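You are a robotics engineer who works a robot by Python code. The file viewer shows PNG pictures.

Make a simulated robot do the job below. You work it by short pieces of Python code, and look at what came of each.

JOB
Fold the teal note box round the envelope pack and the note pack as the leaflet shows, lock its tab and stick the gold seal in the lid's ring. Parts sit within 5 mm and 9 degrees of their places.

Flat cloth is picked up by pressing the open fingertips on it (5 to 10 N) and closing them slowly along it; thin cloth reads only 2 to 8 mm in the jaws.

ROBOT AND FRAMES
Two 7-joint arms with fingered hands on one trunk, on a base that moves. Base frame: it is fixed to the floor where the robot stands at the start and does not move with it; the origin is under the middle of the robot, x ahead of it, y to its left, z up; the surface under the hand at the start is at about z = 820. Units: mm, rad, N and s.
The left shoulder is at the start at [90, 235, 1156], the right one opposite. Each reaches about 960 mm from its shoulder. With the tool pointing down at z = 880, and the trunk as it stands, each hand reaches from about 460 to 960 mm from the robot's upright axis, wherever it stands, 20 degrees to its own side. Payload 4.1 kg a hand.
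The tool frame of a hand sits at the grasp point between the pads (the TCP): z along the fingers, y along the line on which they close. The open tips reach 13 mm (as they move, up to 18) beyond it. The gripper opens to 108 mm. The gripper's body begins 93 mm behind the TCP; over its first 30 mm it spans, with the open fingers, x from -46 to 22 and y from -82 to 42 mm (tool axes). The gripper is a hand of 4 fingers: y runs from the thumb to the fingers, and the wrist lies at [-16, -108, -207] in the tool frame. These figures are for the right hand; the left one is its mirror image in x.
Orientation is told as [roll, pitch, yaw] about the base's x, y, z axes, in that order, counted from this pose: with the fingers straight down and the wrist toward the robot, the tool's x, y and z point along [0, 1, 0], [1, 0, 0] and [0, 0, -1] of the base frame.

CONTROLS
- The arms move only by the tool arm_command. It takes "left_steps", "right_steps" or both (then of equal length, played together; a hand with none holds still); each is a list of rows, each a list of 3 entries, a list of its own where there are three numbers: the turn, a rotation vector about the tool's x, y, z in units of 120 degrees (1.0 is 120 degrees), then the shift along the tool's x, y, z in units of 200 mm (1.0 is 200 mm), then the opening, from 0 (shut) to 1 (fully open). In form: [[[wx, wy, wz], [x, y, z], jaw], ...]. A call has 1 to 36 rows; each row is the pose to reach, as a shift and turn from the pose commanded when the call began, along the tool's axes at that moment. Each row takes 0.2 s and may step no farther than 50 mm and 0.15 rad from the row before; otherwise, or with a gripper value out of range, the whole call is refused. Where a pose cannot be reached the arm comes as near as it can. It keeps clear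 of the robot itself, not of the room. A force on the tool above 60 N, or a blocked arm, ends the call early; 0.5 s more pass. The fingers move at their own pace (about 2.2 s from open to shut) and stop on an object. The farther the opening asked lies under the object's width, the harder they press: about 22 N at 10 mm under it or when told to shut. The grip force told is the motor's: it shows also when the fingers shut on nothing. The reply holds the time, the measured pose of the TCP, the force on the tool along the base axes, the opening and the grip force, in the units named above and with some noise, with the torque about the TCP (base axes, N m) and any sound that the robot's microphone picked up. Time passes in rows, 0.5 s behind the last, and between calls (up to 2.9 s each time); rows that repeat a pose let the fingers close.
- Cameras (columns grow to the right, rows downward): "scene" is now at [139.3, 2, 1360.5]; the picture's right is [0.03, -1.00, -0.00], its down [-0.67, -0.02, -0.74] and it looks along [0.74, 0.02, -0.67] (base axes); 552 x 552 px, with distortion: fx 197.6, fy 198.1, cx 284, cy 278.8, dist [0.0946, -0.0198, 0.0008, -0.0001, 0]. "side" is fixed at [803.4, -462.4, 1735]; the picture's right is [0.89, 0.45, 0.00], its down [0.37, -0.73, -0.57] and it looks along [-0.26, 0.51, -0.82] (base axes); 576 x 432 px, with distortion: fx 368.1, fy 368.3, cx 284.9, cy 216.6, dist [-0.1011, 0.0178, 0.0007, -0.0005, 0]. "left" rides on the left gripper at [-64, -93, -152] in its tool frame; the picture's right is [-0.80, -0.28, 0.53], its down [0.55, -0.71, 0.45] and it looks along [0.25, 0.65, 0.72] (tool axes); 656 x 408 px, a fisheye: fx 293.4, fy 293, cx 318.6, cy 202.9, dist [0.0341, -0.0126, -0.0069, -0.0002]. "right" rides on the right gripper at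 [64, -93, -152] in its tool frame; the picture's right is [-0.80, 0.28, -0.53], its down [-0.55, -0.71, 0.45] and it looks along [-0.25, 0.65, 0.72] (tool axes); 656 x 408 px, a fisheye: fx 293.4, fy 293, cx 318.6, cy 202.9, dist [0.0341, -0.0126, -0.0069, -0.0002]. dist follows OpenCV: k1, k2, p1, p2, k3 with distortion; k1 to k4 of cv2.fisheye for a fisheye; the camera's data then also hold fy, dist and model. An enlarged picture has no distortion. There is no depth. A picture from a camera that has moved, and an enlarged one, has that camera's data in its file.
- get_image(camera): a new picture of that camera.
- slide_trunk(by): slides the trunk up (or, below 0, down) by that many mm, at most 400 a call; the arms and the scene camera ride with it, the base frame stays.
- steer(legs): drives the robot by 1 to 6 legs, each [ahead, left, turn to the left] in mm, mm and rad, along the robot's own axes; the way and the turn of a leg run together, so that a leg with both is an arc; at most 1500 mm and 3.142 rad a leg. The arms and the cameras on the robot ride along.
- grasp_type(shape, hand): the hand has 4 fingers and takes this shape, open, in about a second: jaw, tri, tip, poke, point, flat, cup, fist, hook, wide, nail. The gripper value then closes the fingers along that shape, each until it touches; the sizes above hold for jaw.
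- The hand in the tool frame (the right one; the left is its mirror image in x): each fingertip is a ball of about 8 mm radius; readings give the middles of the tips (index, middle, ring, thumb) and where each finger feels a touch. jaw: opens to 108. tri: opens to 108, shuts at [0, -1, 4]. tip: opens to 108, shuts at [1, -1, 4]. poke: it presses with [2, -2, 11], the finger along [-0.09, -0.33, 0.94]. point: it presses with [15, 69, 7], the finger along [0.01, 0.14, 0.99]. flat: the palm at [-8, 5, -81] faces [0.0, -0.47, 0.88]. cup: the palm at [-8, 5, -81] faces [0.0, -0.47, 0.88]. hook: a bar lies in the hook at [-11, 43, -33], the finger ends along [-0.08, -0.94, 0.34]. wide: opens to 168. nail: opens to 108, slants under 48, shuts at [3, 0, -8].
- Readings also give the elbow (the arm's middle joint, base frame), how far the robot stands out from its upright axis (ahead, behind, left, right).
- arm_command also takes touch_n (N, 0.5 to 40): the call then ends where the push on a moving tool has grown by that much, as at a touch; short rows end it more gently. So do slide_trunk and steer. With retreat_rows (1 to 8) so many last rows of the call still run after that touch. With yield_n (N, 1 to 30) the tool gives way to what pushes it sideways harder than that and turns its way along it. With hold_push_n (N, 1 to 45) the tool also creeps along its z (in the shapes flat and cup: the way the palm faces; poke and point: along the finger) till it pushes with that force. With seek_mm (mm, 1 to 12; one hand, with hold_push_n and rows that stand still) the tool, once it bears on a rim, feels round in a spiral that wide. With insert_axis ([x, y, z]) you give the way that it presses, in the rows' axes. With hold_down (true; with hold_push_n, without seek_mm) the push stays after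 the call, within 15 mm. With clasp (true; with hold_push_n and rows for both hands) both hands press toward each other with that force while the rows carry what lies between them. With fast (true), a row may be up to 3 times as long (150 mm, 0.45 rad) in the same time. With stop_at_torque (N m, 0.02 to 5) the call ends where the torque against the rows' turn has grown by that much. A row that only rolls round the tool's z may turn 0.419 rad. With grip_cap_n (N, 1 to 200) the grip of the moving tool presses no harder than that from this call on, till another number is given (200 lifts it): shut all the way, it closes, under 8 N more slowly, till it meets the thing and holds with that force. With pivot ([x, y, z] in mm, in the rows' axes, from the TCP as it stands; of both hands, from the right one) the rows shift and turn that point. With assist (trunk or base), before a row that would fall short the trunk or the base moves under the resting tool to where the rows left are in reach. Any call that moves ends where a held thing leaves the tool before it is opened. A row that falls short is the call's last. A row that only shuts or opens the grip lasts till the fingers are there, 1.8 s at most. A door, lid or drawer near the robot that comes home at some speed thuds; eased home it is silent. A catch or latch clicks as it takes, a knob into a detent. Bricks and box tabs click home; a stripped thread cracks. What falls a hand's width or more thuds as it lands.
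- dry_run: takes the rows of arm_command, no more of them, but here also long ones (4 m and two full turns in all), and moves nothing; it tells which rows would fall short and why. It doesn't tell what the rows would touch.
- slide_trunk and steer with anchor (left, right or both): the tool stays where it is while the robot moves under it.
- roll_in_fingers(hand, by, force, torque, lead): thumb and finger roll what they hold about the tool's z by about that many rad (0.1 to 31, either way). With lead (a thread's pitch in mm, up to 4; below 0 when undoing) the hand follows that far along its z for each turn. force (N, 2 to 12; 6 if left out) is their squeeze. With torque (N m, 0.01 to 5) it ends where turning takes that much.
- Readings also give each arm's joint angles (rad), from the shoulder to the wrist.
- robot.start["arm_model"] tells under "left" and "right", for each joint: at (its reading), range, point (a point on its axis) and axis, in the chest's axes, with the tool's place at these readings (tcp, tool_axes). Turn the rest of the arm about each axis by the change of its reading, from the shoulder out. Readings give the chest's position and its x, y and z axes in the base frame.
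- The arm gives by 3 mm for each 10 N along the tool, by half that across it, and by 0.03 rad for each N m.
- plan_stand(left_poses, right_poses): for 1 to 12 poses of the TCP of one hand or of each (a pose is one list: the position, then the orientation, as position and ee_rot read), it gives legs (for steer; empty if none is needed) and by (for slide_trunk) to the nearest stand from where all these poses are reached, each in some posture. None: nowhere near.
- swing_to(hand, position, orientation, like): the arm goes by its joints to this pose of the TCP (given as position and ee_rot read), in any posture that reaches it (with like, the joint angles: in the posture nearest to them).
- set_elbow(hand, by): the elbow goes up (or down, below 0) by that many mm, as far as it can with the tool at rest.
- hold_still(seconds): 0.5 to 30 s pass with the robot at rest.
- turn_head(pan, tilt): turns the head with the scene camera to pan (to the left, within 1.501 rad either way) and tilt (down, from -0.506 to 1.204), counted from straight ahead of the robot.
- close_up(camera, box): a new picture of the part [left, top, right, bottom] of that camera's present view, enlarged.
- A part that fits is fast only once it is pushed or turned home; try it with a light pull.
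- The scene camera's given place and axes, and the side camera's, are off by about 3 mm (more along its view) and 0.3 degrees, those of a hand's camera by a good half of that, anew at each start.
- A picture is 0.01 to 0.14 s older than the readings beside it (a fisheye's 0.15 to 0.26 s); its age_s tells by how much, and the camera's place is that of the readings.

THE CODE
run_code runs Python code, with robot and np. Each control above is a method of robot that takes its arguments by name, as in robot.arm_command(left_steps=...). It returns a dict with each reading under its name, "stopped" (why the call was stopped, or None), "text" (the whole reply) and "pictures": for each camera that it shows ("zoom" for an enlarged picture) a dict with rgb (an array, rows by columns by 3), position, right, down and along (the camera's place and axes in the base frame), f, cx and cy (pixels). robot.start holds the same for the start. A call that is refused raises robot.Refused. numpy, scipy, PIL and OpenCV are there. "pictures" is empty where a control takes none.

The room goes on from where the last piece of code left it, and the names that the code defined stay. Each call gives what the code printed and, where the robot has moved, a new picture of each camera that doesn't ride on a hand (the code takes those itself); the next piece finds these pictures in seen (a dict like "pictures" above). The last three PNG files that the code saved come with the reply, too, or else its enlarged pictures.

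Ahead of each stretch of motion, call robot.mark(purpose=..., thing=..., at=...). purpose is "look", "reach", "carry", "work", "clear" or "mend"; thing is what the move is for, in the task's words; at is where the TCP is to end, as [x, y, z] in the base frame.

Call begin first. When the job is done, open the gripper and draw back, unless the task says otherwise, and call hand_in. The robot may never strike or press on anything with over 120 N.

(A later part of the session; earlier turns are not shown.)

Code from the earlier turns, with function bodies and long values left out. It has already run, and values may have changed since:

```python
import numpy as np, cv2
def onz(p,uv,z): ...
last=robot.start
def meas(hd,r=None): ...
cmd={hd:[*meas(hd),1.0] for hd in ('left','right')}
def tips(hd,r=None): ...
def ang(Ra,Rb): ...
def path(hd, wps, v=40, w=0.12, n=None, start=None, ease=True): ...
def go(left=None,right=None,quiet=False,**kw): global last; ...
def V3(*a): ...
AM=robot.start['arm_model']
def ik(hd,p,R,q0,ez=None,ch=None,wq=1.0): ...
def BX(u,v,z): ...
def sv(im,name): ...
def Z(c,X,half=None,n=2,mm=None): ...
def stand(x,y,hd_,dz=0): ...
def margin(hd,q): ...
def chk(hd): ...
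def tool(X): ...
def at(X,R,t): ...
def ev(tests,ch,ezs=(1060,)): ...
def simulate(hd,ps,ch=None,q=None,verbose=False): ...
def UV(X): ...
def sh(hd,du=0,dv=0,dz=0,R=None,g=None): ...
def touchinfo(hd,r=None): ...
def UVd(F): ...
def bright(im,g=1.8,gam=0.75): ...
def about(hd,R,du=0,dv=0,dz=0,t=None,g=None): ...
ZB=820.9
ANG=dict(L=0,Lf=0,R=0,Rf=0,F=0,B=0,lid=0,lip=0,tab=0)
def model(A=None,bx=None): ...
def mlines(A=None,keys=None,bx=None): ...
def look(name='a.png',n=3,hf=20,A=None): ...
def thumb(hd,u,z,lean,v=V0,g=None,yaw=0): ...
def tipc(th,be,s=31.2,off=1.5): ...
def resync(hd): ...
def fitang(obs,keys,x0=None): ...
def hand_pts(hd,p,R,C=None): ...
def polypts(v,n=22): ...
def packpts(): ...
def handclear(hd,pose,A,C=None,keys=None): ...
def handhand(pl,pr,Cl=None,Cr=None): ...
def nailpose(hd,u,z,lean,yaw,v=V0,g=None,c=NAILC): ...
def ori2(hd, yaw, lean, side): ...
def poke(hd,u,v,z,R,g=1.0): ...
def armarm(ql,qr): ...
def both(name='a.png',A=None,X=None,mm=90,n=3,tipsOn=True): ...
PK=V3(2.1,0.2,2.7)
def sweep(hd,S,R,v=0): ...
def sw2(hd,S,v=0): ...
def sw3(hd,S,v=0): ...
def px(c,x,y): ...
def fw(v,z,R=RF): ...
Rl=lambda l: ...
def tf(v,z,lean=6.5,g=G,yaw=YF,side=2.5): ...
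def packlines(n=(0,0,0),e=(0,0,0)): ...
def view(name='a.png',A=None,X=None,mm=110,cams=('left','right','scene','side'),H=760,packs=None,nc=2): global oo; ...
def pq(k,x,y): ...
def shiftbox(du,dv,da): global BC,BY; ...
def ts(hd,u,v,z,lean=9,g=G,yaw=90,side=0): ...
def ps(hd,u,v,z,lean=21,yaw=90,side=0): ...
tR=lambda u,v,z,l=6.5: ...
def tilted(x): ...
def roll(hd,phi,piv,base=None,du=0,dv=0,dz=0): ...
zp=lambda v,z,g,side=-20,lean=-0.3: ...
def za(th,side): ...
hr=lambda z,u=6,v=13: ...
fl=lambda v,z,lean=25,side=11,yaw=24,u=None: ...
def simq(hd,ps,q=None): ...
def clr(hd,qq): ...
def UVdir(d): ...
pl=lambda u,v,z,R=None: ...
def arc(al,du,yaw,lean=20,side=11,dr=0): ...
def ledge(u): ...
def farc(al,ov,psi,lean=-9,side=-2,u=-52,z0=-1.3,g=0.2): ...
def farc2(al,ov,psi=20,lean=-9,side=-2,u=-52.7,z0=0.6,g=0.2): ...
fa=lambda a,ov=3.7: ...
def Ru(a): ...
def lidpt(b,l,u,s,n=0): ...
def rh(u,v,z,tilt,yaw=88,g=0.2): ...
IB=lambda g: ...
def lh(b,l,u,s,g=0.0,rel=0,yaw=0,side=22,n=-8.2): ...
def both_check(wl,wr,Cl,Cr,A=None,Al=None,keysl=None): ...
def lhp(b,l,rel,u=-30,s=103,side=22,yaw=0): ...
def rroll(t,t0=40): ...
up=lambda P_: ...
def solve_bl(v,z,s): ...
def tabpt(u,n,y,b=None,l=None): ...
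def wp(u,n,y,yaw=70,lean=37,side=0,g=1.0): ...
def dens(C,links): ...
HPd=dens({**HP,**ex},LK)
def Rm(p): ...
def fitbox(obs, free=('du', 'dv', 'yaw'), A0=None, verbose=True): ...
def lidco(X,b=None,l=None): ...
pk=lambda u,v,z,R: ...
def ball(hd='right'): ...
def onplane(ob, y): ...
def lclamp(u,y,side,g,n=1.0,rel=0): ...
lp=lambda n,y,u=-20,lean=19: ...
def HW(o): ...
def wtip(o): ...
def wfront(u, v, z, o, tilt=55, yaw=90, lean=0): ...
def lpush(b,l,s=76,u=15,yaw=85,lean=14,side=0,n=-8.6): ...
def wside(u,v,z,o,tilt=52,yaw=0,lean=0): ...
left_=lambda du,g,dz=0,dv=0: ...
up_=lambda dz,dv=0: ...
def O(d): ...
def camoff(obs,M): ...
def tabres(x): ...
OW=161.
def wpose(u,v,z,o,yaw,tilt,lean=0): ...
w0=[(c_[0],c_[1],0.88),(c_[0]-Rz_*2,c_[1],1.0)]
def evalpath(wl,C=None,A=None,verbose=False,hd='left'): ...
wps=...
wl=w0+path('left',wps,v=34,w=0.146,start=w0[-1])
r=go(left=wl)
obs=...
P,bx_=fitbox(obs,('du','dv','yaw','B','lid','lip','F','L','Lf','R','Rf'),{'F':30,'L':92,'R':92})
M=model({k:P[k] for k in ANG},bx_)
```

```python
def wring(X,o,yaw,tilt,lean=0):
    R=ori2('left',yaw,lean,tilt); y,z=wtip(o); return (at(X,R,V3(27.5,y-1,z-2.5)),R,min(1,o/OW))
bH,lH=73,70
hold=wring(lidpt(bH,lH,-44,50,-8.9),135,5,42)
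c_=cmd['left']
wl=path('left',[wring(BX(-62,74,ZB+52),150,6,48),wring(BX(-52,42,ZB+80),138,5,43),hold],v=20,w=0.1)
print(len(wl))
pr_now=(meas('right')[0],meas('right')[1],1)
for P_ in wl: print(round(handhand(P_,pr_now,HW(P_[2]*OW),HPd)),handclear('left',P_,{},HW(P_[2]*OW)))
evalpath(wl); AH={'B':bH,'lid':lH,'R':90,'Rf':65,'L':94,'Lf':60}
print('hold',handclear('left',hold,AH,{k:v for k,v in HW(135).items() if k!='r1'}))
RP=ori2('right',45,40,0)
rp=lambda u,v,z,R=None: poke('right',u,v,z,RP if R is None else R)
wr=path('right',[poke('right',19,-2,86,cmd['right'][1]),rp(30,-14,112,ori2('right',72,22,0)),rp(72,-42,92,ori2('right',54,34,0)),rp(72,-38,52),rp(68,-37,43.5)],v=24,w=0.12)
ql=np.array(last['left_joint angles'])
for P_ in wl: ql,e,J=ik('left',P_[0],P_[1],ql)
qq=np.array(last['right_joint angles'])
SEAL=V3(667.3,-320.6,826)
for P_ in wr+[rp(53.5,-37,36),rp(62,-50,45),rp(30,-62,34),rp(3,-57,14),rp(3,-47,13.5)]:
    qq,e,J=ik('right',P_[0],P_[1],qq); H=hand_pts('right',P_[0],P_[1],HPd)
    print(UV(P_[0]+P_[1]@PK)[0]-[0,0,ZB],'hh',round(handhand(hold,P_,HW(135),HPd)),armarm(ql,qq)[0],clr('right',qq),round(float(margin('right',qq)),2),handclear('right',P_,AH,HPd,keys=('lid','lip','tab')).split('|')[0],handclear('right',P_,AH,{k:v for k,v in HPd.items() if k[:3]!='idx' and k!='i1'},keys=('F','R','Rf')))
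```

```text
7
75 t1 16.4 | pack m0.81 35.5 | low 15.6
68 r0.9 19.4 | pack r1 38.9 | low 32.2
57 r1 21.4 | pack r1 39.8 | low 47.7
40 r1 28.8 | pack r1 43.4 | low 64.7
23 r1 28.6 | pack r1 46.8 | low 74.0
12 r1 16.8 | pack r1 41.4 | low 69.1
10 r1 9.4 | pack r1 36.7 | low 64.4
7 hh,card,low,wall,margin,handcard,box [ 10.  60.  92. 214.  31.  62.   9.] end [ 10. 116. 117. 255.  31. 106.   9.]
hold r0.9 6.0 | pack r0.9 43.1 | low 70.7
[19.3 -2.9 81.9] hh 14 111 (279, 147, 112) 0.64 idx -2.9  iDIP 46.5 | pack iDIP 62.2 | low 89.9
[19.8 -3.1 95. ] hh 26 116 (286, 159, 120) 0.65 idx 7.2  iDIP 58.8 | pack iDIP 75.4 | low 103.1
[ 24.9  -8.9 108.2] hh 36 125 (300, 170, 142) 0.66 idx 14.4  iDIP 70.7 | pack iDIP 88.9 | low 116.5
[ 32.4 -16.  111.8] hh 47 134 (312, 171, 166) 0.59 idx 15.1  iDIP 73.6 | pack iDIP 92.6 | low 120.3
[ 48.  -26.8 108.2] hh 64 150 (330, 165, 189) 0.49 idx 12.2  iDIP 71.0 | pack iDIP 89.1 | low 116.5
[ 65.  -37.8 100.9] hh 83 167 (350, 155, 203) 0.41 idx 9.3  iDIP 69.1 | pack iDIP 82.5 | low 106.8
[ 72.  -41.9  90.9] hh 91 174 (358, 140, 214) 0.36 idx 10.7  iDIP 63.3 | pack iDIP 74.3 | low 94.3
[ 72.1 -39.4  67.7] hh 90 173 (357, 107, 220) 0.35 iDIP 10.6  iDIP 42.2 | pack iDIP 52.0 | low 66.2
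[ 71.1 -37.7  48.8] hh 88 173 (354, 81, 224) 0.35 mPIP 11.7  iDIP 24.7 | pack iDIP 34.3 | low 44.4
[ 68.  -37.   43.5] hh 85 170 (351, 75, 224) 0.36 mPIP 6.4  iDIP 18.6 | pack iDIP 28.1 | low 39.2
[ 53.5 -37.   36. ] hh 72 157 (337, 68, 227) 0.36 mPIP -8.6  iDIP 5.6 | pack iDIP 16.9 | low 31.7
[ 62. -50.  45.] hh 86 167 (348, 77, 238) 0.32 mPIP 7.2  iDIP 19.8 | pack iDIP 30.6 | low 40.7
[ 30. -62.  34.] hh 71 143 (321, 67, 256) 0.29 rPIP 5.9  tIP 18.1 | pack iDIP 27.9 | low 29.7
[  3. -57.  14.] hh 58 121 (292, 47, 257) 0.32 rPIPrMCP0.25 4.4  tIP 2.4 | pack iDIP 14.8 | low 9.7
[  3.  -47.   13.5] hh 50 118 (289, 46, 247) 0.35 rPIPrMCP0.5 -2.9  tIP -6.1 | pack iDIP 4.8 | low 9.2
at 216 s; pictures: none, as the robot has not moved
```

```python
print(HPd)
view('a.png',packs=((7.2,-5.4,0),(3,-5.8,0)))
```

```text
{'idx': ((2.1, 0.2, 2.7), 7.3), 'i1': ((3, 4, -5), 7), 'iDIP': ((3.6, 8, -11), 8.5), 'i2': ((5, 14, -24), 7.5), 'iPIP': ((6.5, 19, -37), 10), 'i3': ((8, 25, -60), 10), 'iMCP': ((9, 30, -86), 12), 'mDIP': ((-10, 4.6, -30.4), 8.5), 'mPIP': ((-12, 34, -36), 10), 'mtip': ((-10, -4.5, -50), 8.3), 'rPIP': ((-32, 28, -44), 10), 'rDIP': ((-29, 3, -42), 9), 'rMCP': ([-34, 26, -88], 14), 'tIP': ((2, -23, -28), 10), 't2': ((-1, -38, -42), 9), 'tMCP': ((-4, -54, -55), 15), 't3': ((-6, -60, -80), 20), 'palm': ((-14, -20, -105), 38), 'cam': ((64, -93, -152), 24), 'mMCP': ([-13, 32, -88], 14), 'rPIPrMCP0.25': ([-32.5, 27.5, -55.0], 11), 'rPIPrMCP0.5': ([-33.0, 27.0, -66.0], 11), 'rPIPrMCP0.75': ([-33.5, 26.5, -77.0], 11), 'mPIPmMCP0.25': ([-12.25, 33.5, -49.0], 11), 'mPIPmMCP0.5': ([-12.5, 33.0, -62.0], 11), 'mPIPmMCP0.75': ([-12.75, 32.5, -75.0], 11), 'iPIPiMCP0.25': ([7.125, 21.75, -49.25], 10.5), 'iPIPiMCP0.5': ([7.75, 24.5, -61.5], 10.5), 'iPIPiMCP0.75': ([8.375, 27.25, -73.75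], 10.5), 'iDIPiPIP0.25': ([4.325, 10.75, -17.5], 8.5), 'iDIPiPIP0.5': ([5.05, 13.5, -24.0], 8.5), 'iDIPiPIP0.75': ([5.775, 16.25, -30.5], 8.5), 'idxiDIP0.25': ([2.475, 2.15, -0.7249999999999996], 7.5), 'idxiDIP0.5': ([2.85, 4.1, -4.15], 7.5), 'idxiDIP0.75': ([3.225, 6.05, -7.575], 7.5), 'mDIPmPIP0.25': ([-10.5, 11.95, -31.799999999999997], 8.5), 'mDIPmPIP0.5': ([-11.0, 19.3, -33.2], 8.5), 'mDIPmPIP0.75': ([-11.5, 26.65, -34.6], 8.5), 'rDIPrPIP0.25': ([-29.75, 9.25, -42.5], 8.5), 'rDIPrPIP0.5': ([-30.5, 15.5, -43.0], 8.5), 'rDIPrPIP0.75': ([-31.25, 21.75, -43.5], 8.5), 'tIPtMCP0.25': ([0.5, -30.75, -34.75], 10.5), 'tIPtMCP0.5': ([-1.0, -38.5, -41.5], 10.5), 'tIPtMCP0.75': ([-2.5, -46.25, -48.25], 10.5)}
at 216 s; pictures: a.png
```

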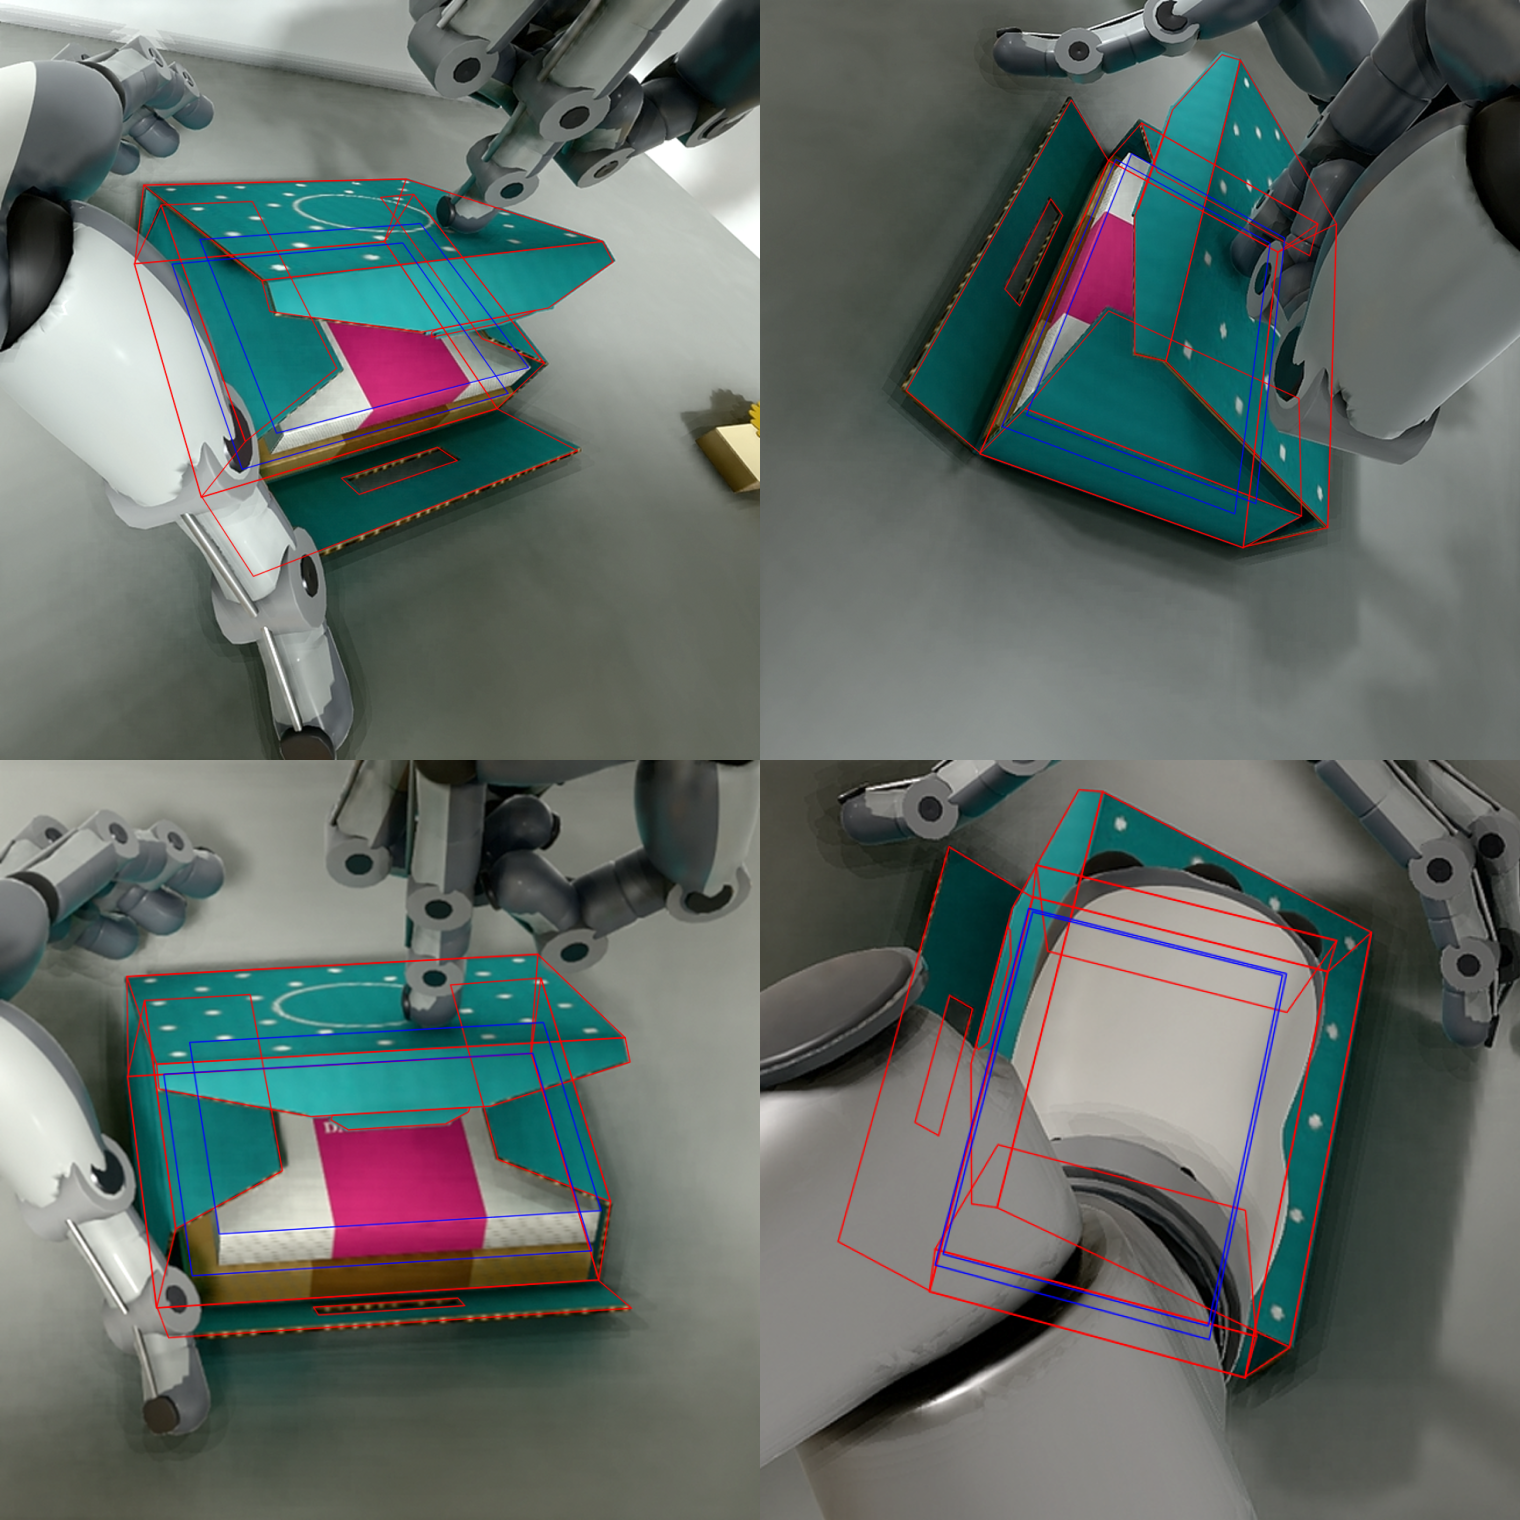

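```python
from scipy.spatial import cKDTree
A37={'B':73,'lid':70,'R':88,'Rf':64,'L':92,'Lf':60}
def boxtree(A,keys=None):
    M=model(A); return cKDTree(np.concatenate([polypts(v) for k,v in M.items() if k!='slot' and (keys is None or k in keys)]))
T_lid=boxtree(A37,('lid','lip','tab')); T_all=boxtree(A37); T_F=boxtree(A37,('F',))
hold=wring(lidpt(73,70,-44,50,-8.9),135,5,42)
HLh=hand_pts('left',hold[0],hold[1],HW(135)); HLc=np.array([c for c,r in HLh.values()]); HLr=np.array([r for c,r in HLh.values()])
SEAL=V3(667.3,-320.6,830)
keysP=list(HPd); Cc_=np.array([HPd[k][0] for k in keysP],float); Cr_=np.array([HPd[k][1] for k in keysP],float)
tipm=np.array([k in('idx','i1','idxiDIP0.25','idxiDIP0.5') for k in keysP])
def ev(pose,T=T_all,Tl=T_lid):
    C=pose[0]+Cc_@pose[1].T
    d=T.query(C)[0]-Cr_; dl=Tl.query(C)[0]-Cr_
    hh=(np.linalg.norm(C[:,None]-HLc[None],axis=2)-Cr_[:,None]-HLr[None]).min()
    return min(d[~tipm].min()+3,99),dl.min(),hh,(C[:,2]-Cr_)[~tipm].min()-819.6,(np.linalg.norm(C-SEAL,axis=1)-Cr_).min()-25
res={}
for nm,pts in (('pack',[(4.5,-56,16),(4.5,-47,15),(4.5,-58,30)]),('wall',[(63,-38,42),(53,-38,38.5)])):
    out=[]
    for yaw in range(0,121,10):
        for lean in range(-10,61,5):
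            for side in range(-60,41,5):
                R=ori2('right',yaw,lean,side)
                e=np.array([ev(rp(*p,R)) for p in pts]).min(0)
                out.append((yaw,lean,side,*e,np.degrees(ang(R,cmd['right'][1]))))
    out=np.array(out); res[nm]=out
    ok=out[(out[:,3]>3)&(out[:,4]>7)&(out[:,5]>15)&(out[:,6]>8)&(out[:,7]>15)]
    print(nm,len(ok)); print(ok[np.argsort(ok[:,-1])][:14].round().astype(int))
a,b=res['pack'],res['wall']; m=np.minimum(a[:,3:8],b[:,3:8]); ok=(m[:,0]>3)&(m[:,1]>7)&(m[:,2]>15)&(m[:,3]>8)&(m[:,4]>15)
c=np.c_[a[ok,:3],m[ok],a[ok,-1]]; print(c[np.argsort(c[:,-1])][:25].round().astype(int))
```

```text
pack 17
[[ 80  20 -40   3   7  18  17  75  40]
 [ 80  25 -40   3   8  26  17  63  41]
 [ 20  40  20   3   8  63   8  74  76]
 [ 10  40   5   6   7  37  10 105  80]
 [ 10  40  10   6   8  42   9  99  82]
 [ 10  35  20   5   8  54  14  88  83]
 [ 10  40  15   5  10  48   9  93  83]
 [ 10  40  20   5  11  53   8  87  85]
 [  0  35  10   7   8  29  16 114  90]
 [  0  40   5   7   9  22  10 119  90]
 [  0  30  20   4   9  44  20 100  91]
 [  0  35  15   7  10  36  15 107  91]
 [  0  40  10   7  12  28   9 113  91]
 [  0  35  20   6  12  42  14 100  93]]
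wall 414
[[ 80  20 -40   5   8  67  41  51  40]
 [ 70  35 -35   6   9  74  40  33  41]
 [ 80  25 -40   5   9  72  41  44  41]
 [ 80  30 -40   6  10  75  41  38  43]
 [ 70  45 -30   6   8  79  23  20  43]
 [ 80  40 -35   6   8  80  28  20  43]
 [ 70  25 -40   5   7  69  41  47  43]
 [ 60  40 -30   6   7  73  36  28  43]
 [ 60  45 -25   6   7  76  29  20  43]
 [ 70  40 -35   6  10  78  28  26  43]
 [ 70  30 -40   5  10  72  41  39  44]
 [ 90  30 -40   6   8  77  41  26  44]
 [ 60  35 -35   5   7  71  40  36  44]
 [ 80  35 -40   6  11  79  32  28  44]]
[[ 80  20 -40   3   7  18  17  51  40]
 [ 80  25 -40   3   8  26  17  44  41]
 [ 20  40  20   3   8  63   8  48  76]
 [ 10  35  20   5   8  54  14  60  83]
 [ 10  40  15   5   9  48   9  62  83]
 [ 10  40  20   5  11  53   8  57  85]
 [  0  35  15   7   8  36  15  76  91]
 [  0  40  10   7   7  28   9  79  91]
 [  0  35  20   6  10  42  14  69  93]
 [  0  40  15   6  11  34   9  73  93]
 [  0  35  25   4  11  47  13  63  94]
 [  0  40  20   6  13  39   8  67  94]]
at 216 s; pictures: none, as the robot has not moved
```

```python
for o in [(80,25,-40),(80,25,-44),(80,28,-46),(76,25,-44),(72,25,-44),(84,25,-44),(80,22,-48),(70,20,-46),(70,25,-48),(60,25,-44),(60,20,-48)]:
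    R=ori2('right',*o); s=''
    for p in [(4.5,-56,16),(4.5,-47,15),(53,-38,38.5)]:
        P=rp(*p,R); q,e,J=ik('right',P[0],P[1],np.array(last['right_joint angles']))
        s+=' | '+str(np.round(ev(P)).astype(int))+' m%.2f e%.0f %s'%(margin('right',q),e,clr('right',q))
    print(o,s)
R=ori2('right',80,25,-44)
print(handclear('right',rp(4.5,-47,15,R),A37,{k:v for k,v in HPd.items() if k not in('idx','i1','idxiDIP0.25','idxiDIP0.5')}))
H=hand_pts('right',*rp(4.5,-47,15,R)[:2],HPd)
for k in ['idx','iDIP','iPIP','iMCP','mPIP','mDIP','rPIP','rDIP','tIP','tMCP','t3','cam']: print(k,UV(H[k][0])[0]-[0,0,ZB])
for k,(c,r) in HLh.items():
    if '0.' not in k: print('L',k,UV(c)[0]-[0,0,ZB],r)
print(last['right_joint angles'],AM['right']['range'])
```

```text
(80, 25, -40)  | [ 3 17 26 18 68] m0.34 e0 (290, 36, 276) | [ 5  8 28 17 63] m0.36 e0 (287, 35, 267) | [ 5  9 72 41 47] m0.37 e0 (332, 58, 249)
(80, 25, -44)  | [ 2 21 25 17 68] m0.33 e0 (291, 28, 281) | [ 4 13 27 16 62] m0.35 e0 (288, 27, 272) | [ 5 12 74 40 45] m0.35 e0 (333, 50, 254)
(80, 28, -46)  | [ 1 24 30 13 61] m0.34 e0 (296, 18, 282) | [ 2 16 31 12 53] m0.37 e0 (293, 17, 273) | [ 5 14 78 36 40] m0.37 e0 (339, 40, 255)
(76, 25, -44)  | [ 2 21 20 17 71] m0.31 e0 (288, 28, 284) | [ 2 12 22 16 70] m0.33 e0 (285, 27, 275) | [ 5 12 72 40 46] m0.33 e0 (329, 50, 257)
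(72, 25, -44)  | [ 3 20 15 17 75] m0.29 e0 (285, 4, 287) | [ 1 12 18 16 74] m0.32 e0 (281, 8, 278) | [ 5 11 68 40 48] m0.31 e0 (325, 50, 259)
(84, 25, -44)  | [ 2 22 30 17 57] m0.35 e0 (293, 28, 275) | [ 5 13 31 16 50] m0.37 e0 (290, 27, 266) | [ 5 11 75 40 42] m0.39 e0 (336, 50, 245)
(80, 22, -48)  | [ 1 25 20 17 72] m0.30 e0 (287, 25, 288) | [ 3 16 21 16 70] m0.33 e0 (283, 24, 279) | [ 5 14 70 39 47] m0.33 e0 (328, 47, 261)
(70, 20, -46)  | [ 2 20  5 17 85] m0.26 e0 (272, -20, 292) | [ 3 11  9 16 84] m0.29 e0 (268, -17, 283) | [ 4  9 57 40 57] m0.27 e0 (311, 22, 265)
(70, 25, -48)  | [ 1 24 12 15 77] m0.28 e0 (283, -19, 293) | [ 0 15 14 14 76] m0.30 e0 (279, -16, 284) | [ 5 13 62 37 48] m0.29 e0 (322, 28, 266)
(60, 25, -44)  | [ 3 18  3 17 89] m0.07 e0 (269, 28, 294) | [ 2  9  8 16 87] m0.28 e0 (264, -49, 285) | [ 4  6 56 40 57] m0.26 e0 (307, -17, 267)
(60, 20, -48)  | [ 2 19 -3 17 99] m0.26 e0 (257, -59, 299) | [ 3 11  4 16 97] m0.28 e0 (253, -57, 290) | [ 3  5 46 39 64] m0.25 e0 (295, -29, 272)
tIP 0.5 | pack idxiDIP0.75 11.6 | low 16.5
idx [  4.5 -47.   15. ]
iDIP [  1.2 -58.6  25.3]
iPIP [ -1.6 -80.1  43.5]
iMCP [   2.7 -117.3   77.1]
mPIP [-13.8 -68.3  60.3]
mDIP [ 12.  -62.   46.3]
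rPIP [ -3.1 -58.9  77.6]
rDIP [ 19.5 -56.3  66.6]
tIP [ 35.8 -65.2  28. ]
tMCP [ 74.1 -75.5  40.4]
t3 [ 87.7 -90.7  56.2]
cam [ 132.2 -185.8   44.5]
L i0 [-75.1 -21.4 155.1] 13
L i1 [-15.2  19.   92.9] 8
L m0 [-91.2 -18.  140.4] 13
L m1 [-29.3  20.3  80.1] 8
L r0 [-107.2  -22.6  126.4] 13
L r1 [-45.3  21.7  71.1] 8
L t0 [ -92.  -102.2  143.6] 20
L t1 [ -41.6 -130.2   83.6] 8
L palm [-118.   -62.8  164.3] 38
L cam [ -88.4 -143.7  240.3] 24
[1.309, 0.981, -1.278, 1.731, 2.199, -0.784, -0.895] [[-1.15192, 2.96706], [-0.40143, 2.56563], [-2.56563, 2.56563], [0.03491, 2.51327], [-2.86234, 2.86234], [-2.00713, 2.00713], [-3.00197, 3.00197]]
at 216 s; pictures: none, as the robot has not moved
```

```python
pr_now=(*meas('right'),1.0)
hold=wring(lidpt(73,69,-47,50,-8.9),135,5,42)
wl1=path('left',[wring(BX(-62,74,ZB+52),150,6,48),wring(BX(-54,42,ZB+80),138,5,43),hold],v=22)
evalpath(wl1,verbose=True)
A38={'B':73,'lid':69,'R':88,'Rf':64,'L':92,'Lf':60}
T_lid=boxtree(A38,('lid','lip','tab')); T_all=boxtree(A38)
HLh=hand_pts('left',hold[0],hold[1],HW(135)); HLc=np.array([c for c,r in HLh.values()]); HLr=np.array([r for c,r in HLh.values()])
RP=ori2('right',82,24,-39)
wr1=path('right',[rp(22,-18,103,ori2('right',84,15,-3)),rp(22,-48,112,ori2('right',84,19,-15)),rp(16,-72,80,ori2('right',83,23,-30)),rp(7,-64,36,RP),rp(4.5,-57,18,RP)],v=22)
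qq=np.array(last['right_joint angles']); ql,_,_=ik('left',hold[0],hold[1],np.array(last['left_joint angles']))
for P in wr1:
    qq,e,J=ik('right',P[0],P[1],qq)
    print(UV(P[0]+P[1]@PK)[0]-[0,0,ZB],np.round(ev(P,T_all,T_lid)).astype(int),clr('right',qq),armarm(ql,qq),round(margin('right',qq),2))
print(np.round(ev(rp(4.5,-46.5,15,RP),T_all,T_lid)))
```

```text
6 hh,card,low,wall,margin,handcard,box [ 13.  67. 101. 217.  31.  66.  10.] end [ 13. 113. 118. 255.  31. 103.  10.]
[[ 74  50  51 209  55  64  18]
 [ 65  55  79 211  50  61  20]
 [ 51  67 101 217  44  66  25]
 [ 29  92 122 232  37  83  30]
 [ 16 107 123 247  32  97  20]
 [ 13 113 118 255  31 103  10]]
[20.5 -6.6 81.4] [  4  -5  17  87 139] (280, 147, 117) (113, 'palm', 'palm') 0.65
[ 21.5 -12.4  96.1] [ 13   1  29 101 144] (286, 161, 128) (116, 'palm', 'palm') 0.67
[ 22.5 -24.2 106.4] [ 23   9  40 111 144] (294, 172, 152) (121, 'palm', 'palm') 0.64
[ 22.8 -41.3 111.4] [ 31  17  54 116 138] (302, 175, 187) (126, 'palm', 'palm') 0.5
[ 20.5 -55.2 109.3] [ 35  21  63 114 131] (305, 171, 219) (123, 'cam', 'palm') 0.38
[ 17.4 -67.8  94.5] [ 36  25  66  98 117] (305, 151, 252) (119, 'cam', 'palm') 0.29
[ 15.8 -71.8  76.8] [ 38  29  52  80 102] (305, 118, 271) (124, 'palm', 'palm') 0.26
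[ 11.7 -68.8  56.6] [33 30 42 59 88] (300, 89, 276) (118, 'palm', 'palm') 0.27
[  6.9 -63.9  35.7] [20 23 33 38 77] (295, 59, 280) (113, 'palm', 'palm') 0.31
[  5.  -59.   22.4] [ 7 19 30 25 71] (291, 46, 275) (111, 'palm', 'palm') 0.34
[  4.5 -57.   18. ] [ 5 18 30 20 69] (289, 42, 274) (110, 'palm', 'palm') 0.35
[ 6.  8. 32. 17. 60.]
at 216 s; pictures: none, as the robot has not moved
```

```python
robot.mark(purpose='mend',thing='lid of the note box',at=hold[0].round().tolist())
r=go(left=path('left',[wring(BX(-62,74,ZB+52),150,6,48),wring(BX(-54,42,ZB+80),138,5,43),hold],v=18))
print(UV(tips('left'))-[0,0,ZB], UV(lidpt(73,69,-47,50,-8.9))-[0,0,ZB])
view('a.png',X=BX(0,10,860),mm=120)
```

```text
t 217.8 stopped: None
left p [664.1, -98.8, 906.1] rpy [-42.2  -0.1   6.4] F [0.0, 0.3, -0.7] open 144.3 grip 5.4 elb [454.4, 368.4, 1064.2]
   tips [[-8.6, 76.0, -6.5], [10.4, 77.5, -7.5], [26.7, 78.7, -10.7], [8.8, -74.1, -3.8]] err [-2.1 -1.4  0.1] 0.22 q [1.121, 0.855, -1.442, 2.224, 0.274, -0.953, 2.278]
  > right_touch: [[4.0, 3.1, 12.1], -, -, -]
  > left joints allow a turn about the tool's z of: [6.283, -1.396]
[[ -19.8   18.    95.9]
 [ -34.4   20.8   83.9]
 [ -48.5   23.2   75.4]
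 [ -43.8 -130.5   82. ]] [[-47.   21.2  70.9]]
at 218 s; pictures: scene, side, a.png
```

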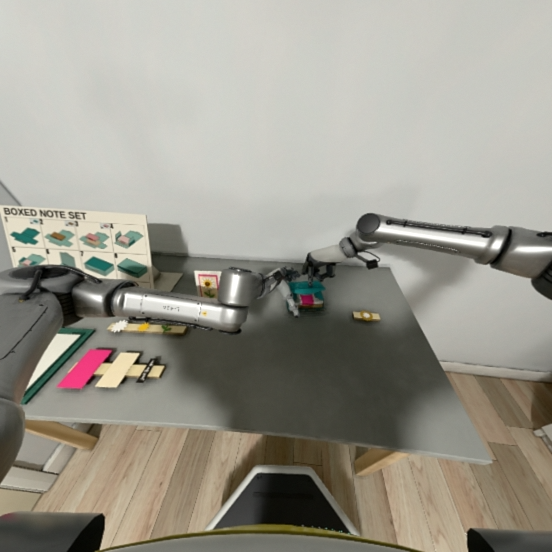

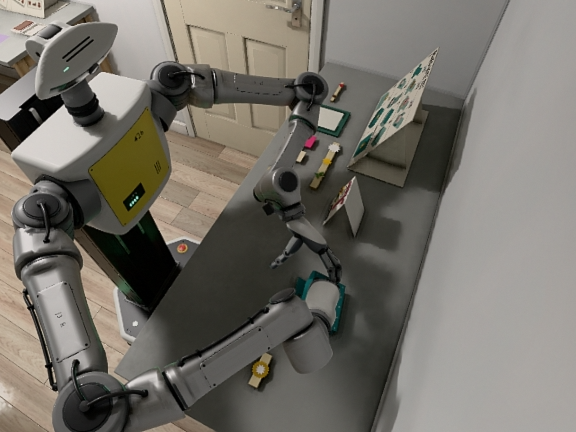

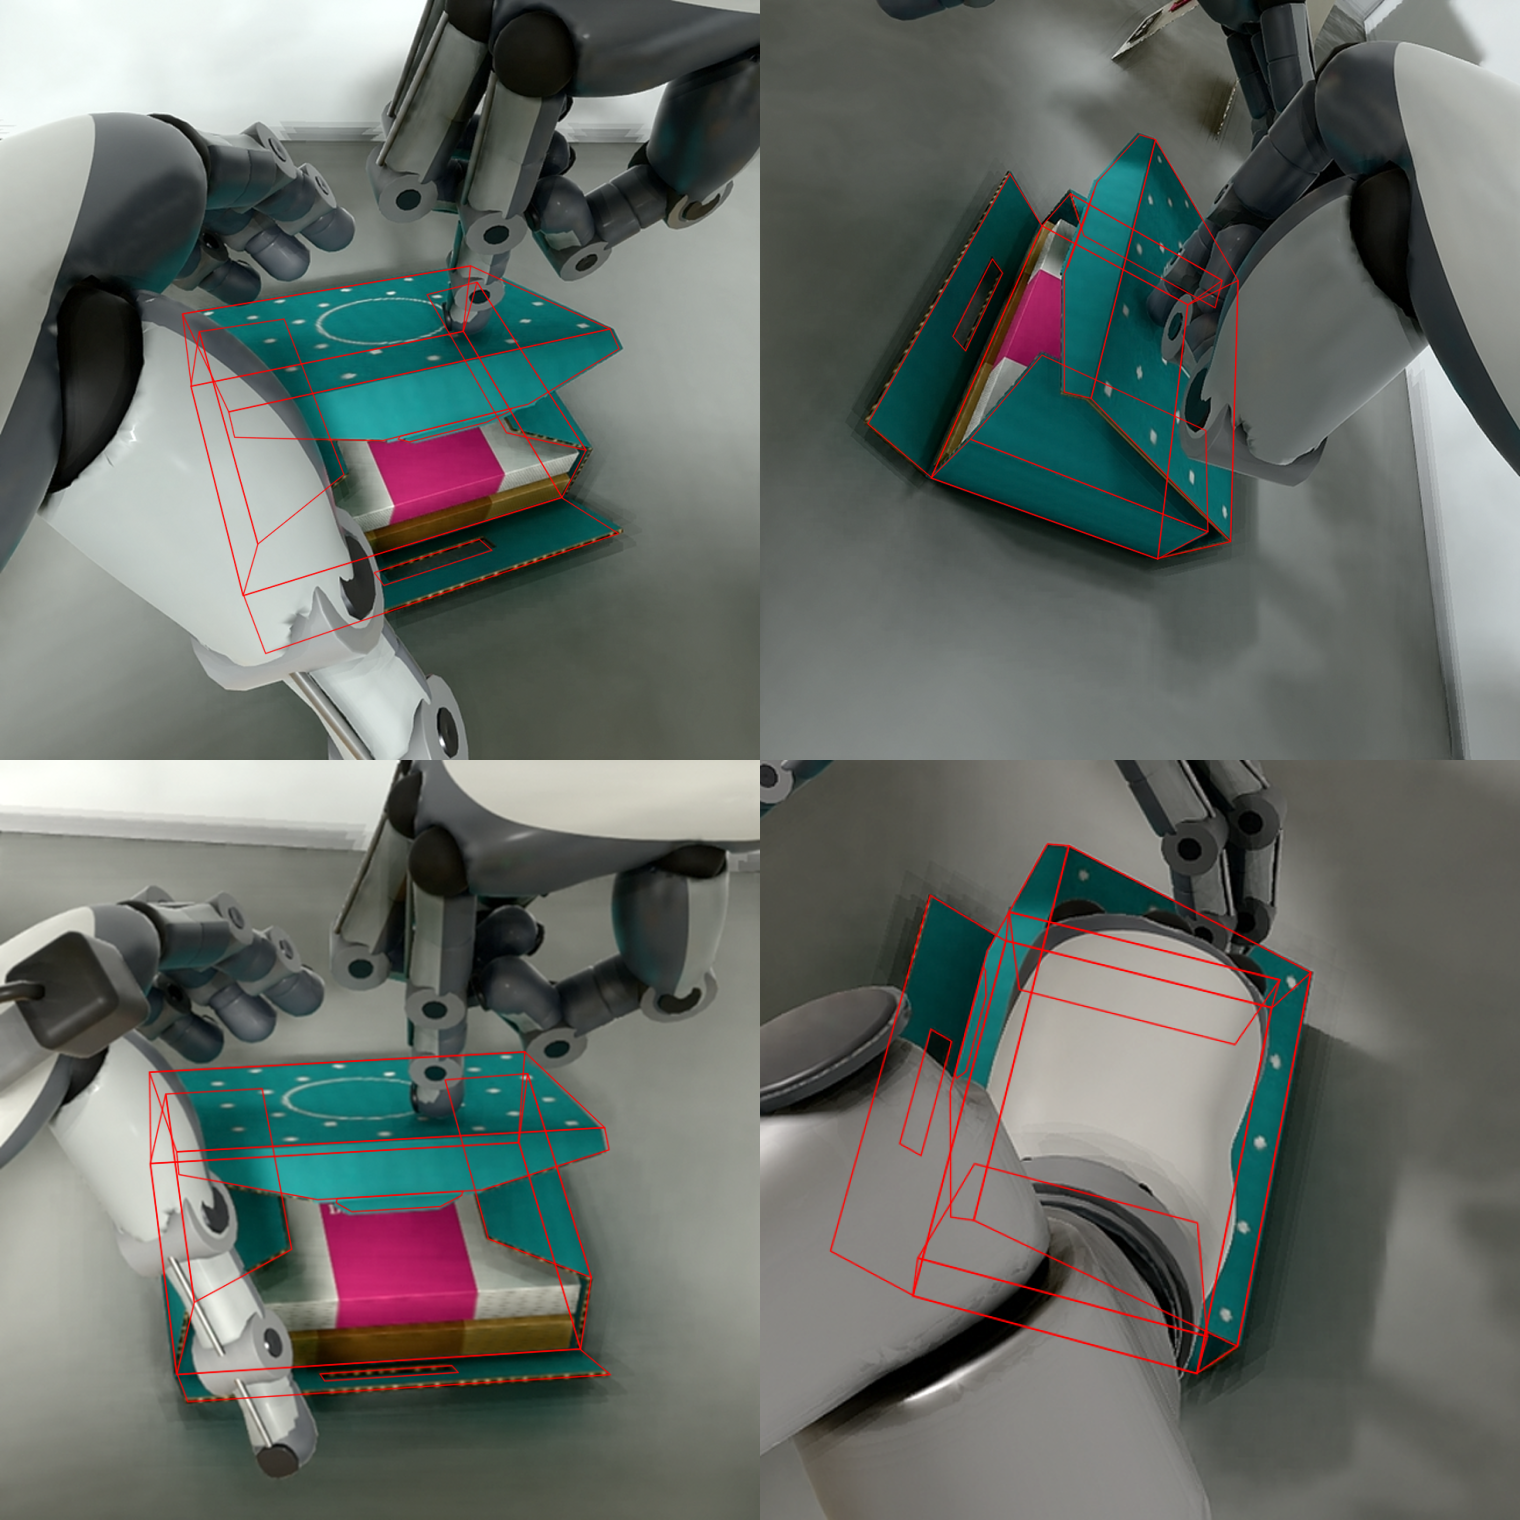

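```python
r=robot.get_image(camera='left'); print(list(r.keys())); print(r['text'][:1500])
```

```text
['stopped', 'text', 'taken', 'pictures']
taken
at 218 s; pictures: none, as the robot has not moved
```

```python
hold=(hold[0]+V3(0,0,-3),hold[1],hold[2])
wr1=path('right',[rp(20.5,-10,88,ori2('right',84,14,0)),rp(22,-20,104,ori2('right',84,15,-4)),rp(22,-48,112,ori2('right',84,19,-15)),rp(16,-72,80,ori2('right',83,23,-30)),rp(7,-64,36,RP),rp(5.5,-59,23,RP)],v=16)
print(len(wr1))
robot.mark(purpose='mend',thing='envelope pack and note pack',at=wr1[-1][0].round().tolist())
r=go(left=path('left',[hold],n=2),right=wr1)
print(UV(tips('left'))-[0,0,ZB],UV(ball())-[0,0,ZB])
view('a.png',A=A38,X=BX(0,-10,850),mm=110,packs=((7.2,-5.4,0),(3,-5.8,0)))
```

```text
13
t 221.0 stopped: None
left p [663.5, -99.7, 901.8] rpy [-42.2  -0.2   6.4] F [0.5, 0.3, 0.3] open 140.4 grip 0.0 elb [451.6, 366.1, 1061.3]
   tips [[-8.5, 79.5, -7.2], [10.4, 77.5, -7.5], [27.8, 78.7, -10.9], [8.5, -76.8, -6.8]] err [-2.7 -2.3 -1.2] 0.28 q [1.124, 0.855, -1.44, 2.222, 0.278, -0.951, 2.274]
right p [666.9, -133.2, 847.9] rpy [-41.5 -18.  108.7] F [-0.5, 0.0, 0.0] open 0.1 grip 0.1 elb [438.0, -618.3, 1028.9]
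   tips [[2.6, -0.5, 4.0], [-9.7, -4.5, -51.5], [-26.9, -8.2, -60.0], [5.8, -3.7, -44.4]] err [-2.6  0.4  0.8] 0.5 q [0.794, 1.093, -1.223, 2.196, 0.785, -0.22, -0.424]
  > left_touch: [-, -, [31.3, 74.4, -7.4], -]
  > left joints allow a turn about the tool's z of: [6.283, -1.396]
  > right joints allow a turn about the tool's z of: [1.571, -1.222]
[[ -19.2   20.8   92.2]
 [ -33.6   20.1   79.7]
 [ -48.6   22.6   70.5]
 [ -45.1 -133.8   80. ]] [[  4.6 -61.5  23.8]]
at 221 s; pictures: scene, side, a.png
```

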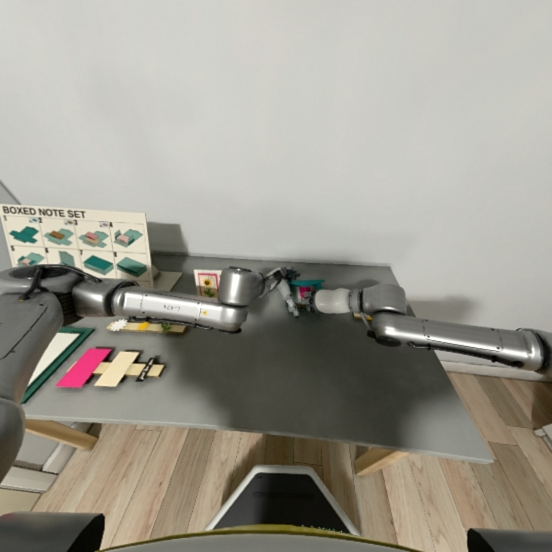

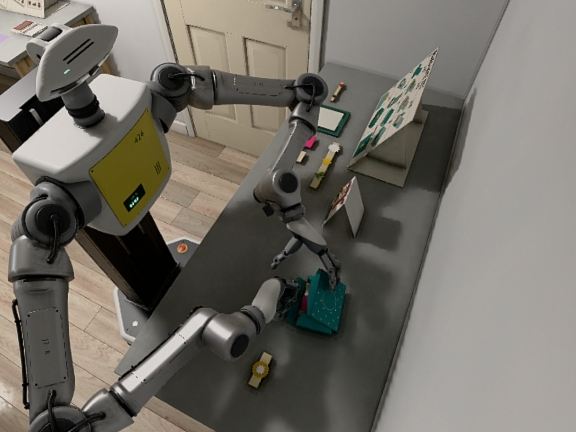

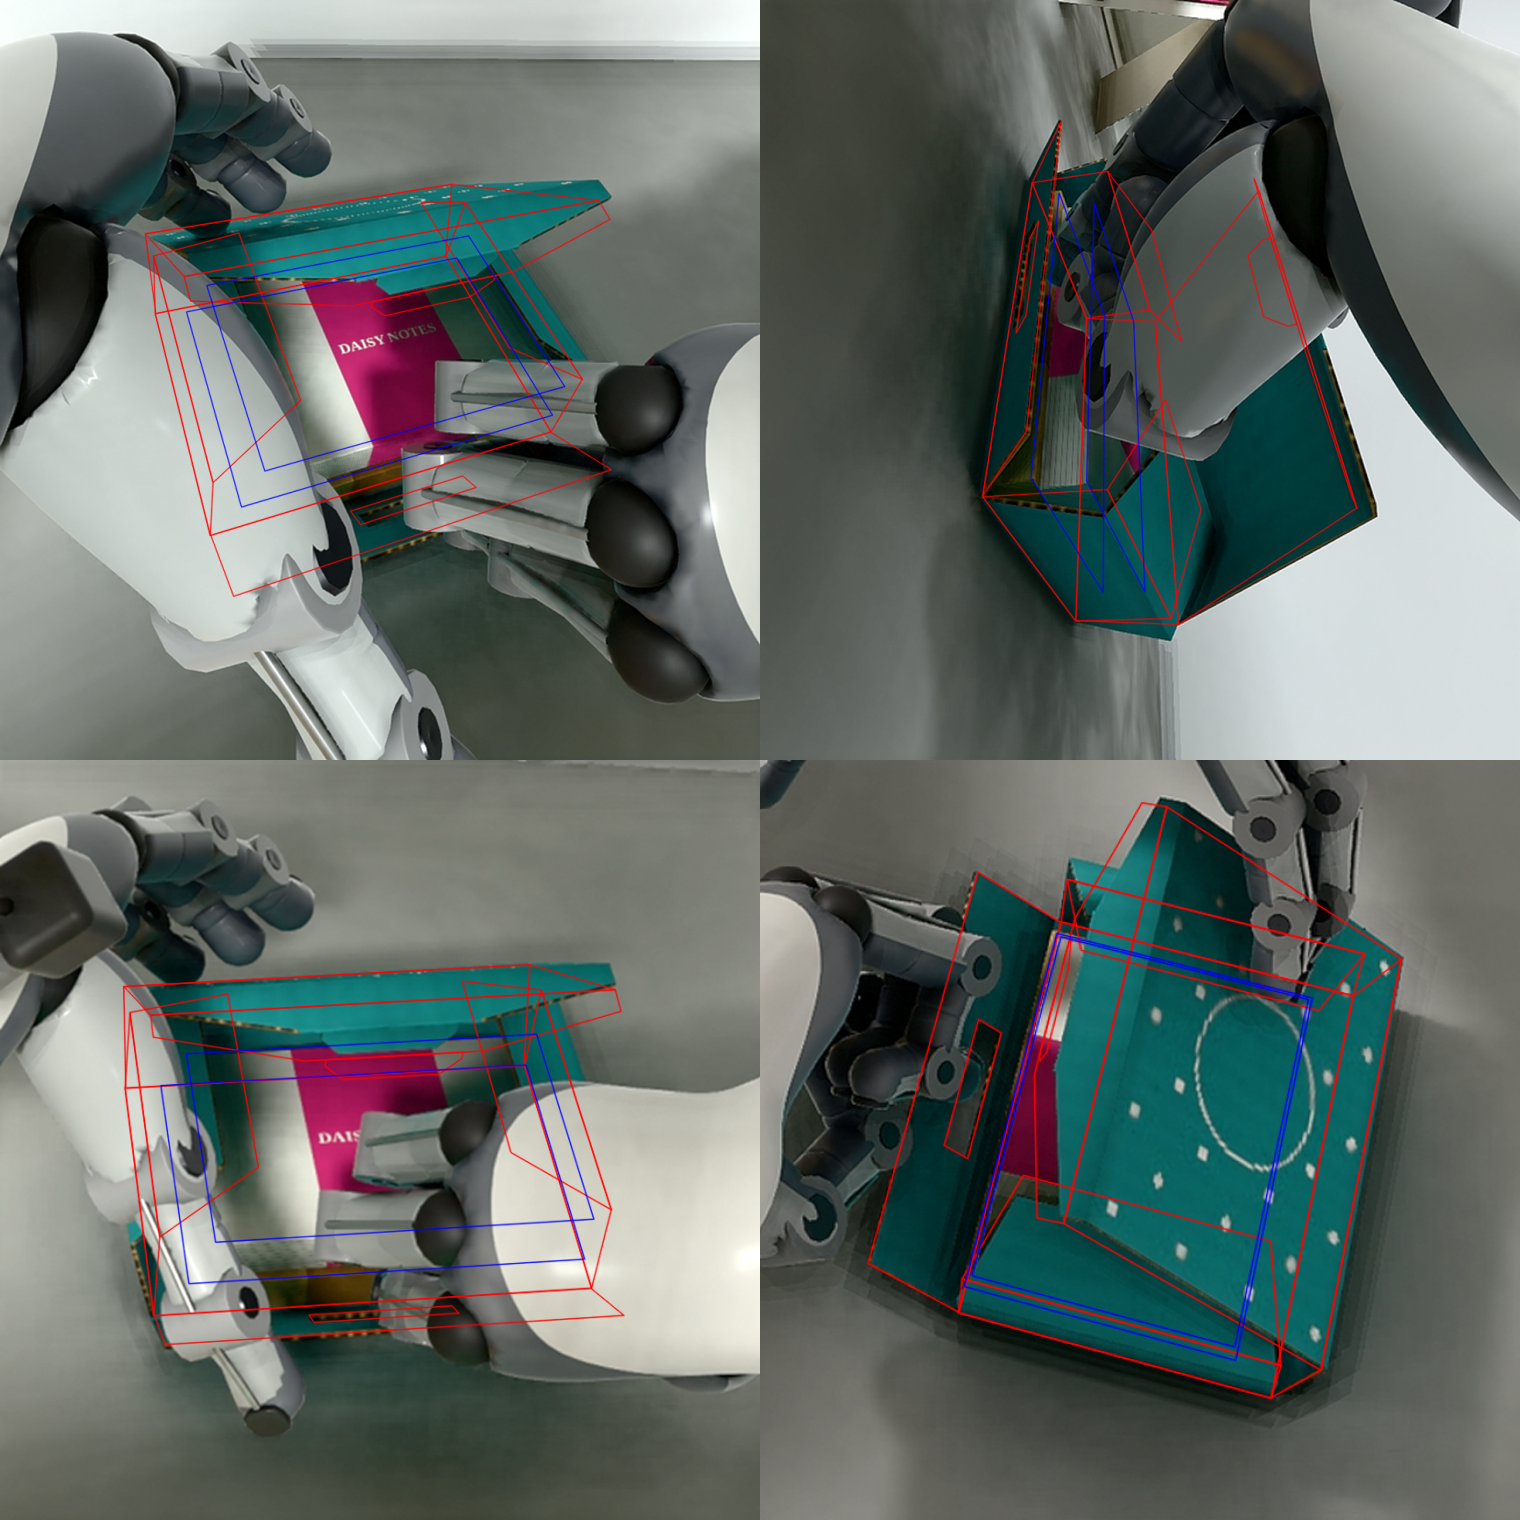

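```python
A44={'B':74,'lid':62,'R':78,'Rf':56,'L':82,'Lf':52}
view('a.png',A=A44,X=BX(0,0,855),mm=100,packs=((7.2,-5.4,0),(3,-5.8,0)),H=900)
z=Z('right',BX(55,10,860),n=3,mm=60); z['rgb']=bright(z['rgb'],1.8,0.7)
z2=Z('side',BX(0,0,850),n=3,mm=110); z2['rgb']=bright(z2['rgb'],1.8,0.7)
sv(z['rgb'],'b.png'); sv(z2['rgb'],'c.png')
```

```text
at 221 s; pictures: a.png, b.png, c.png
```

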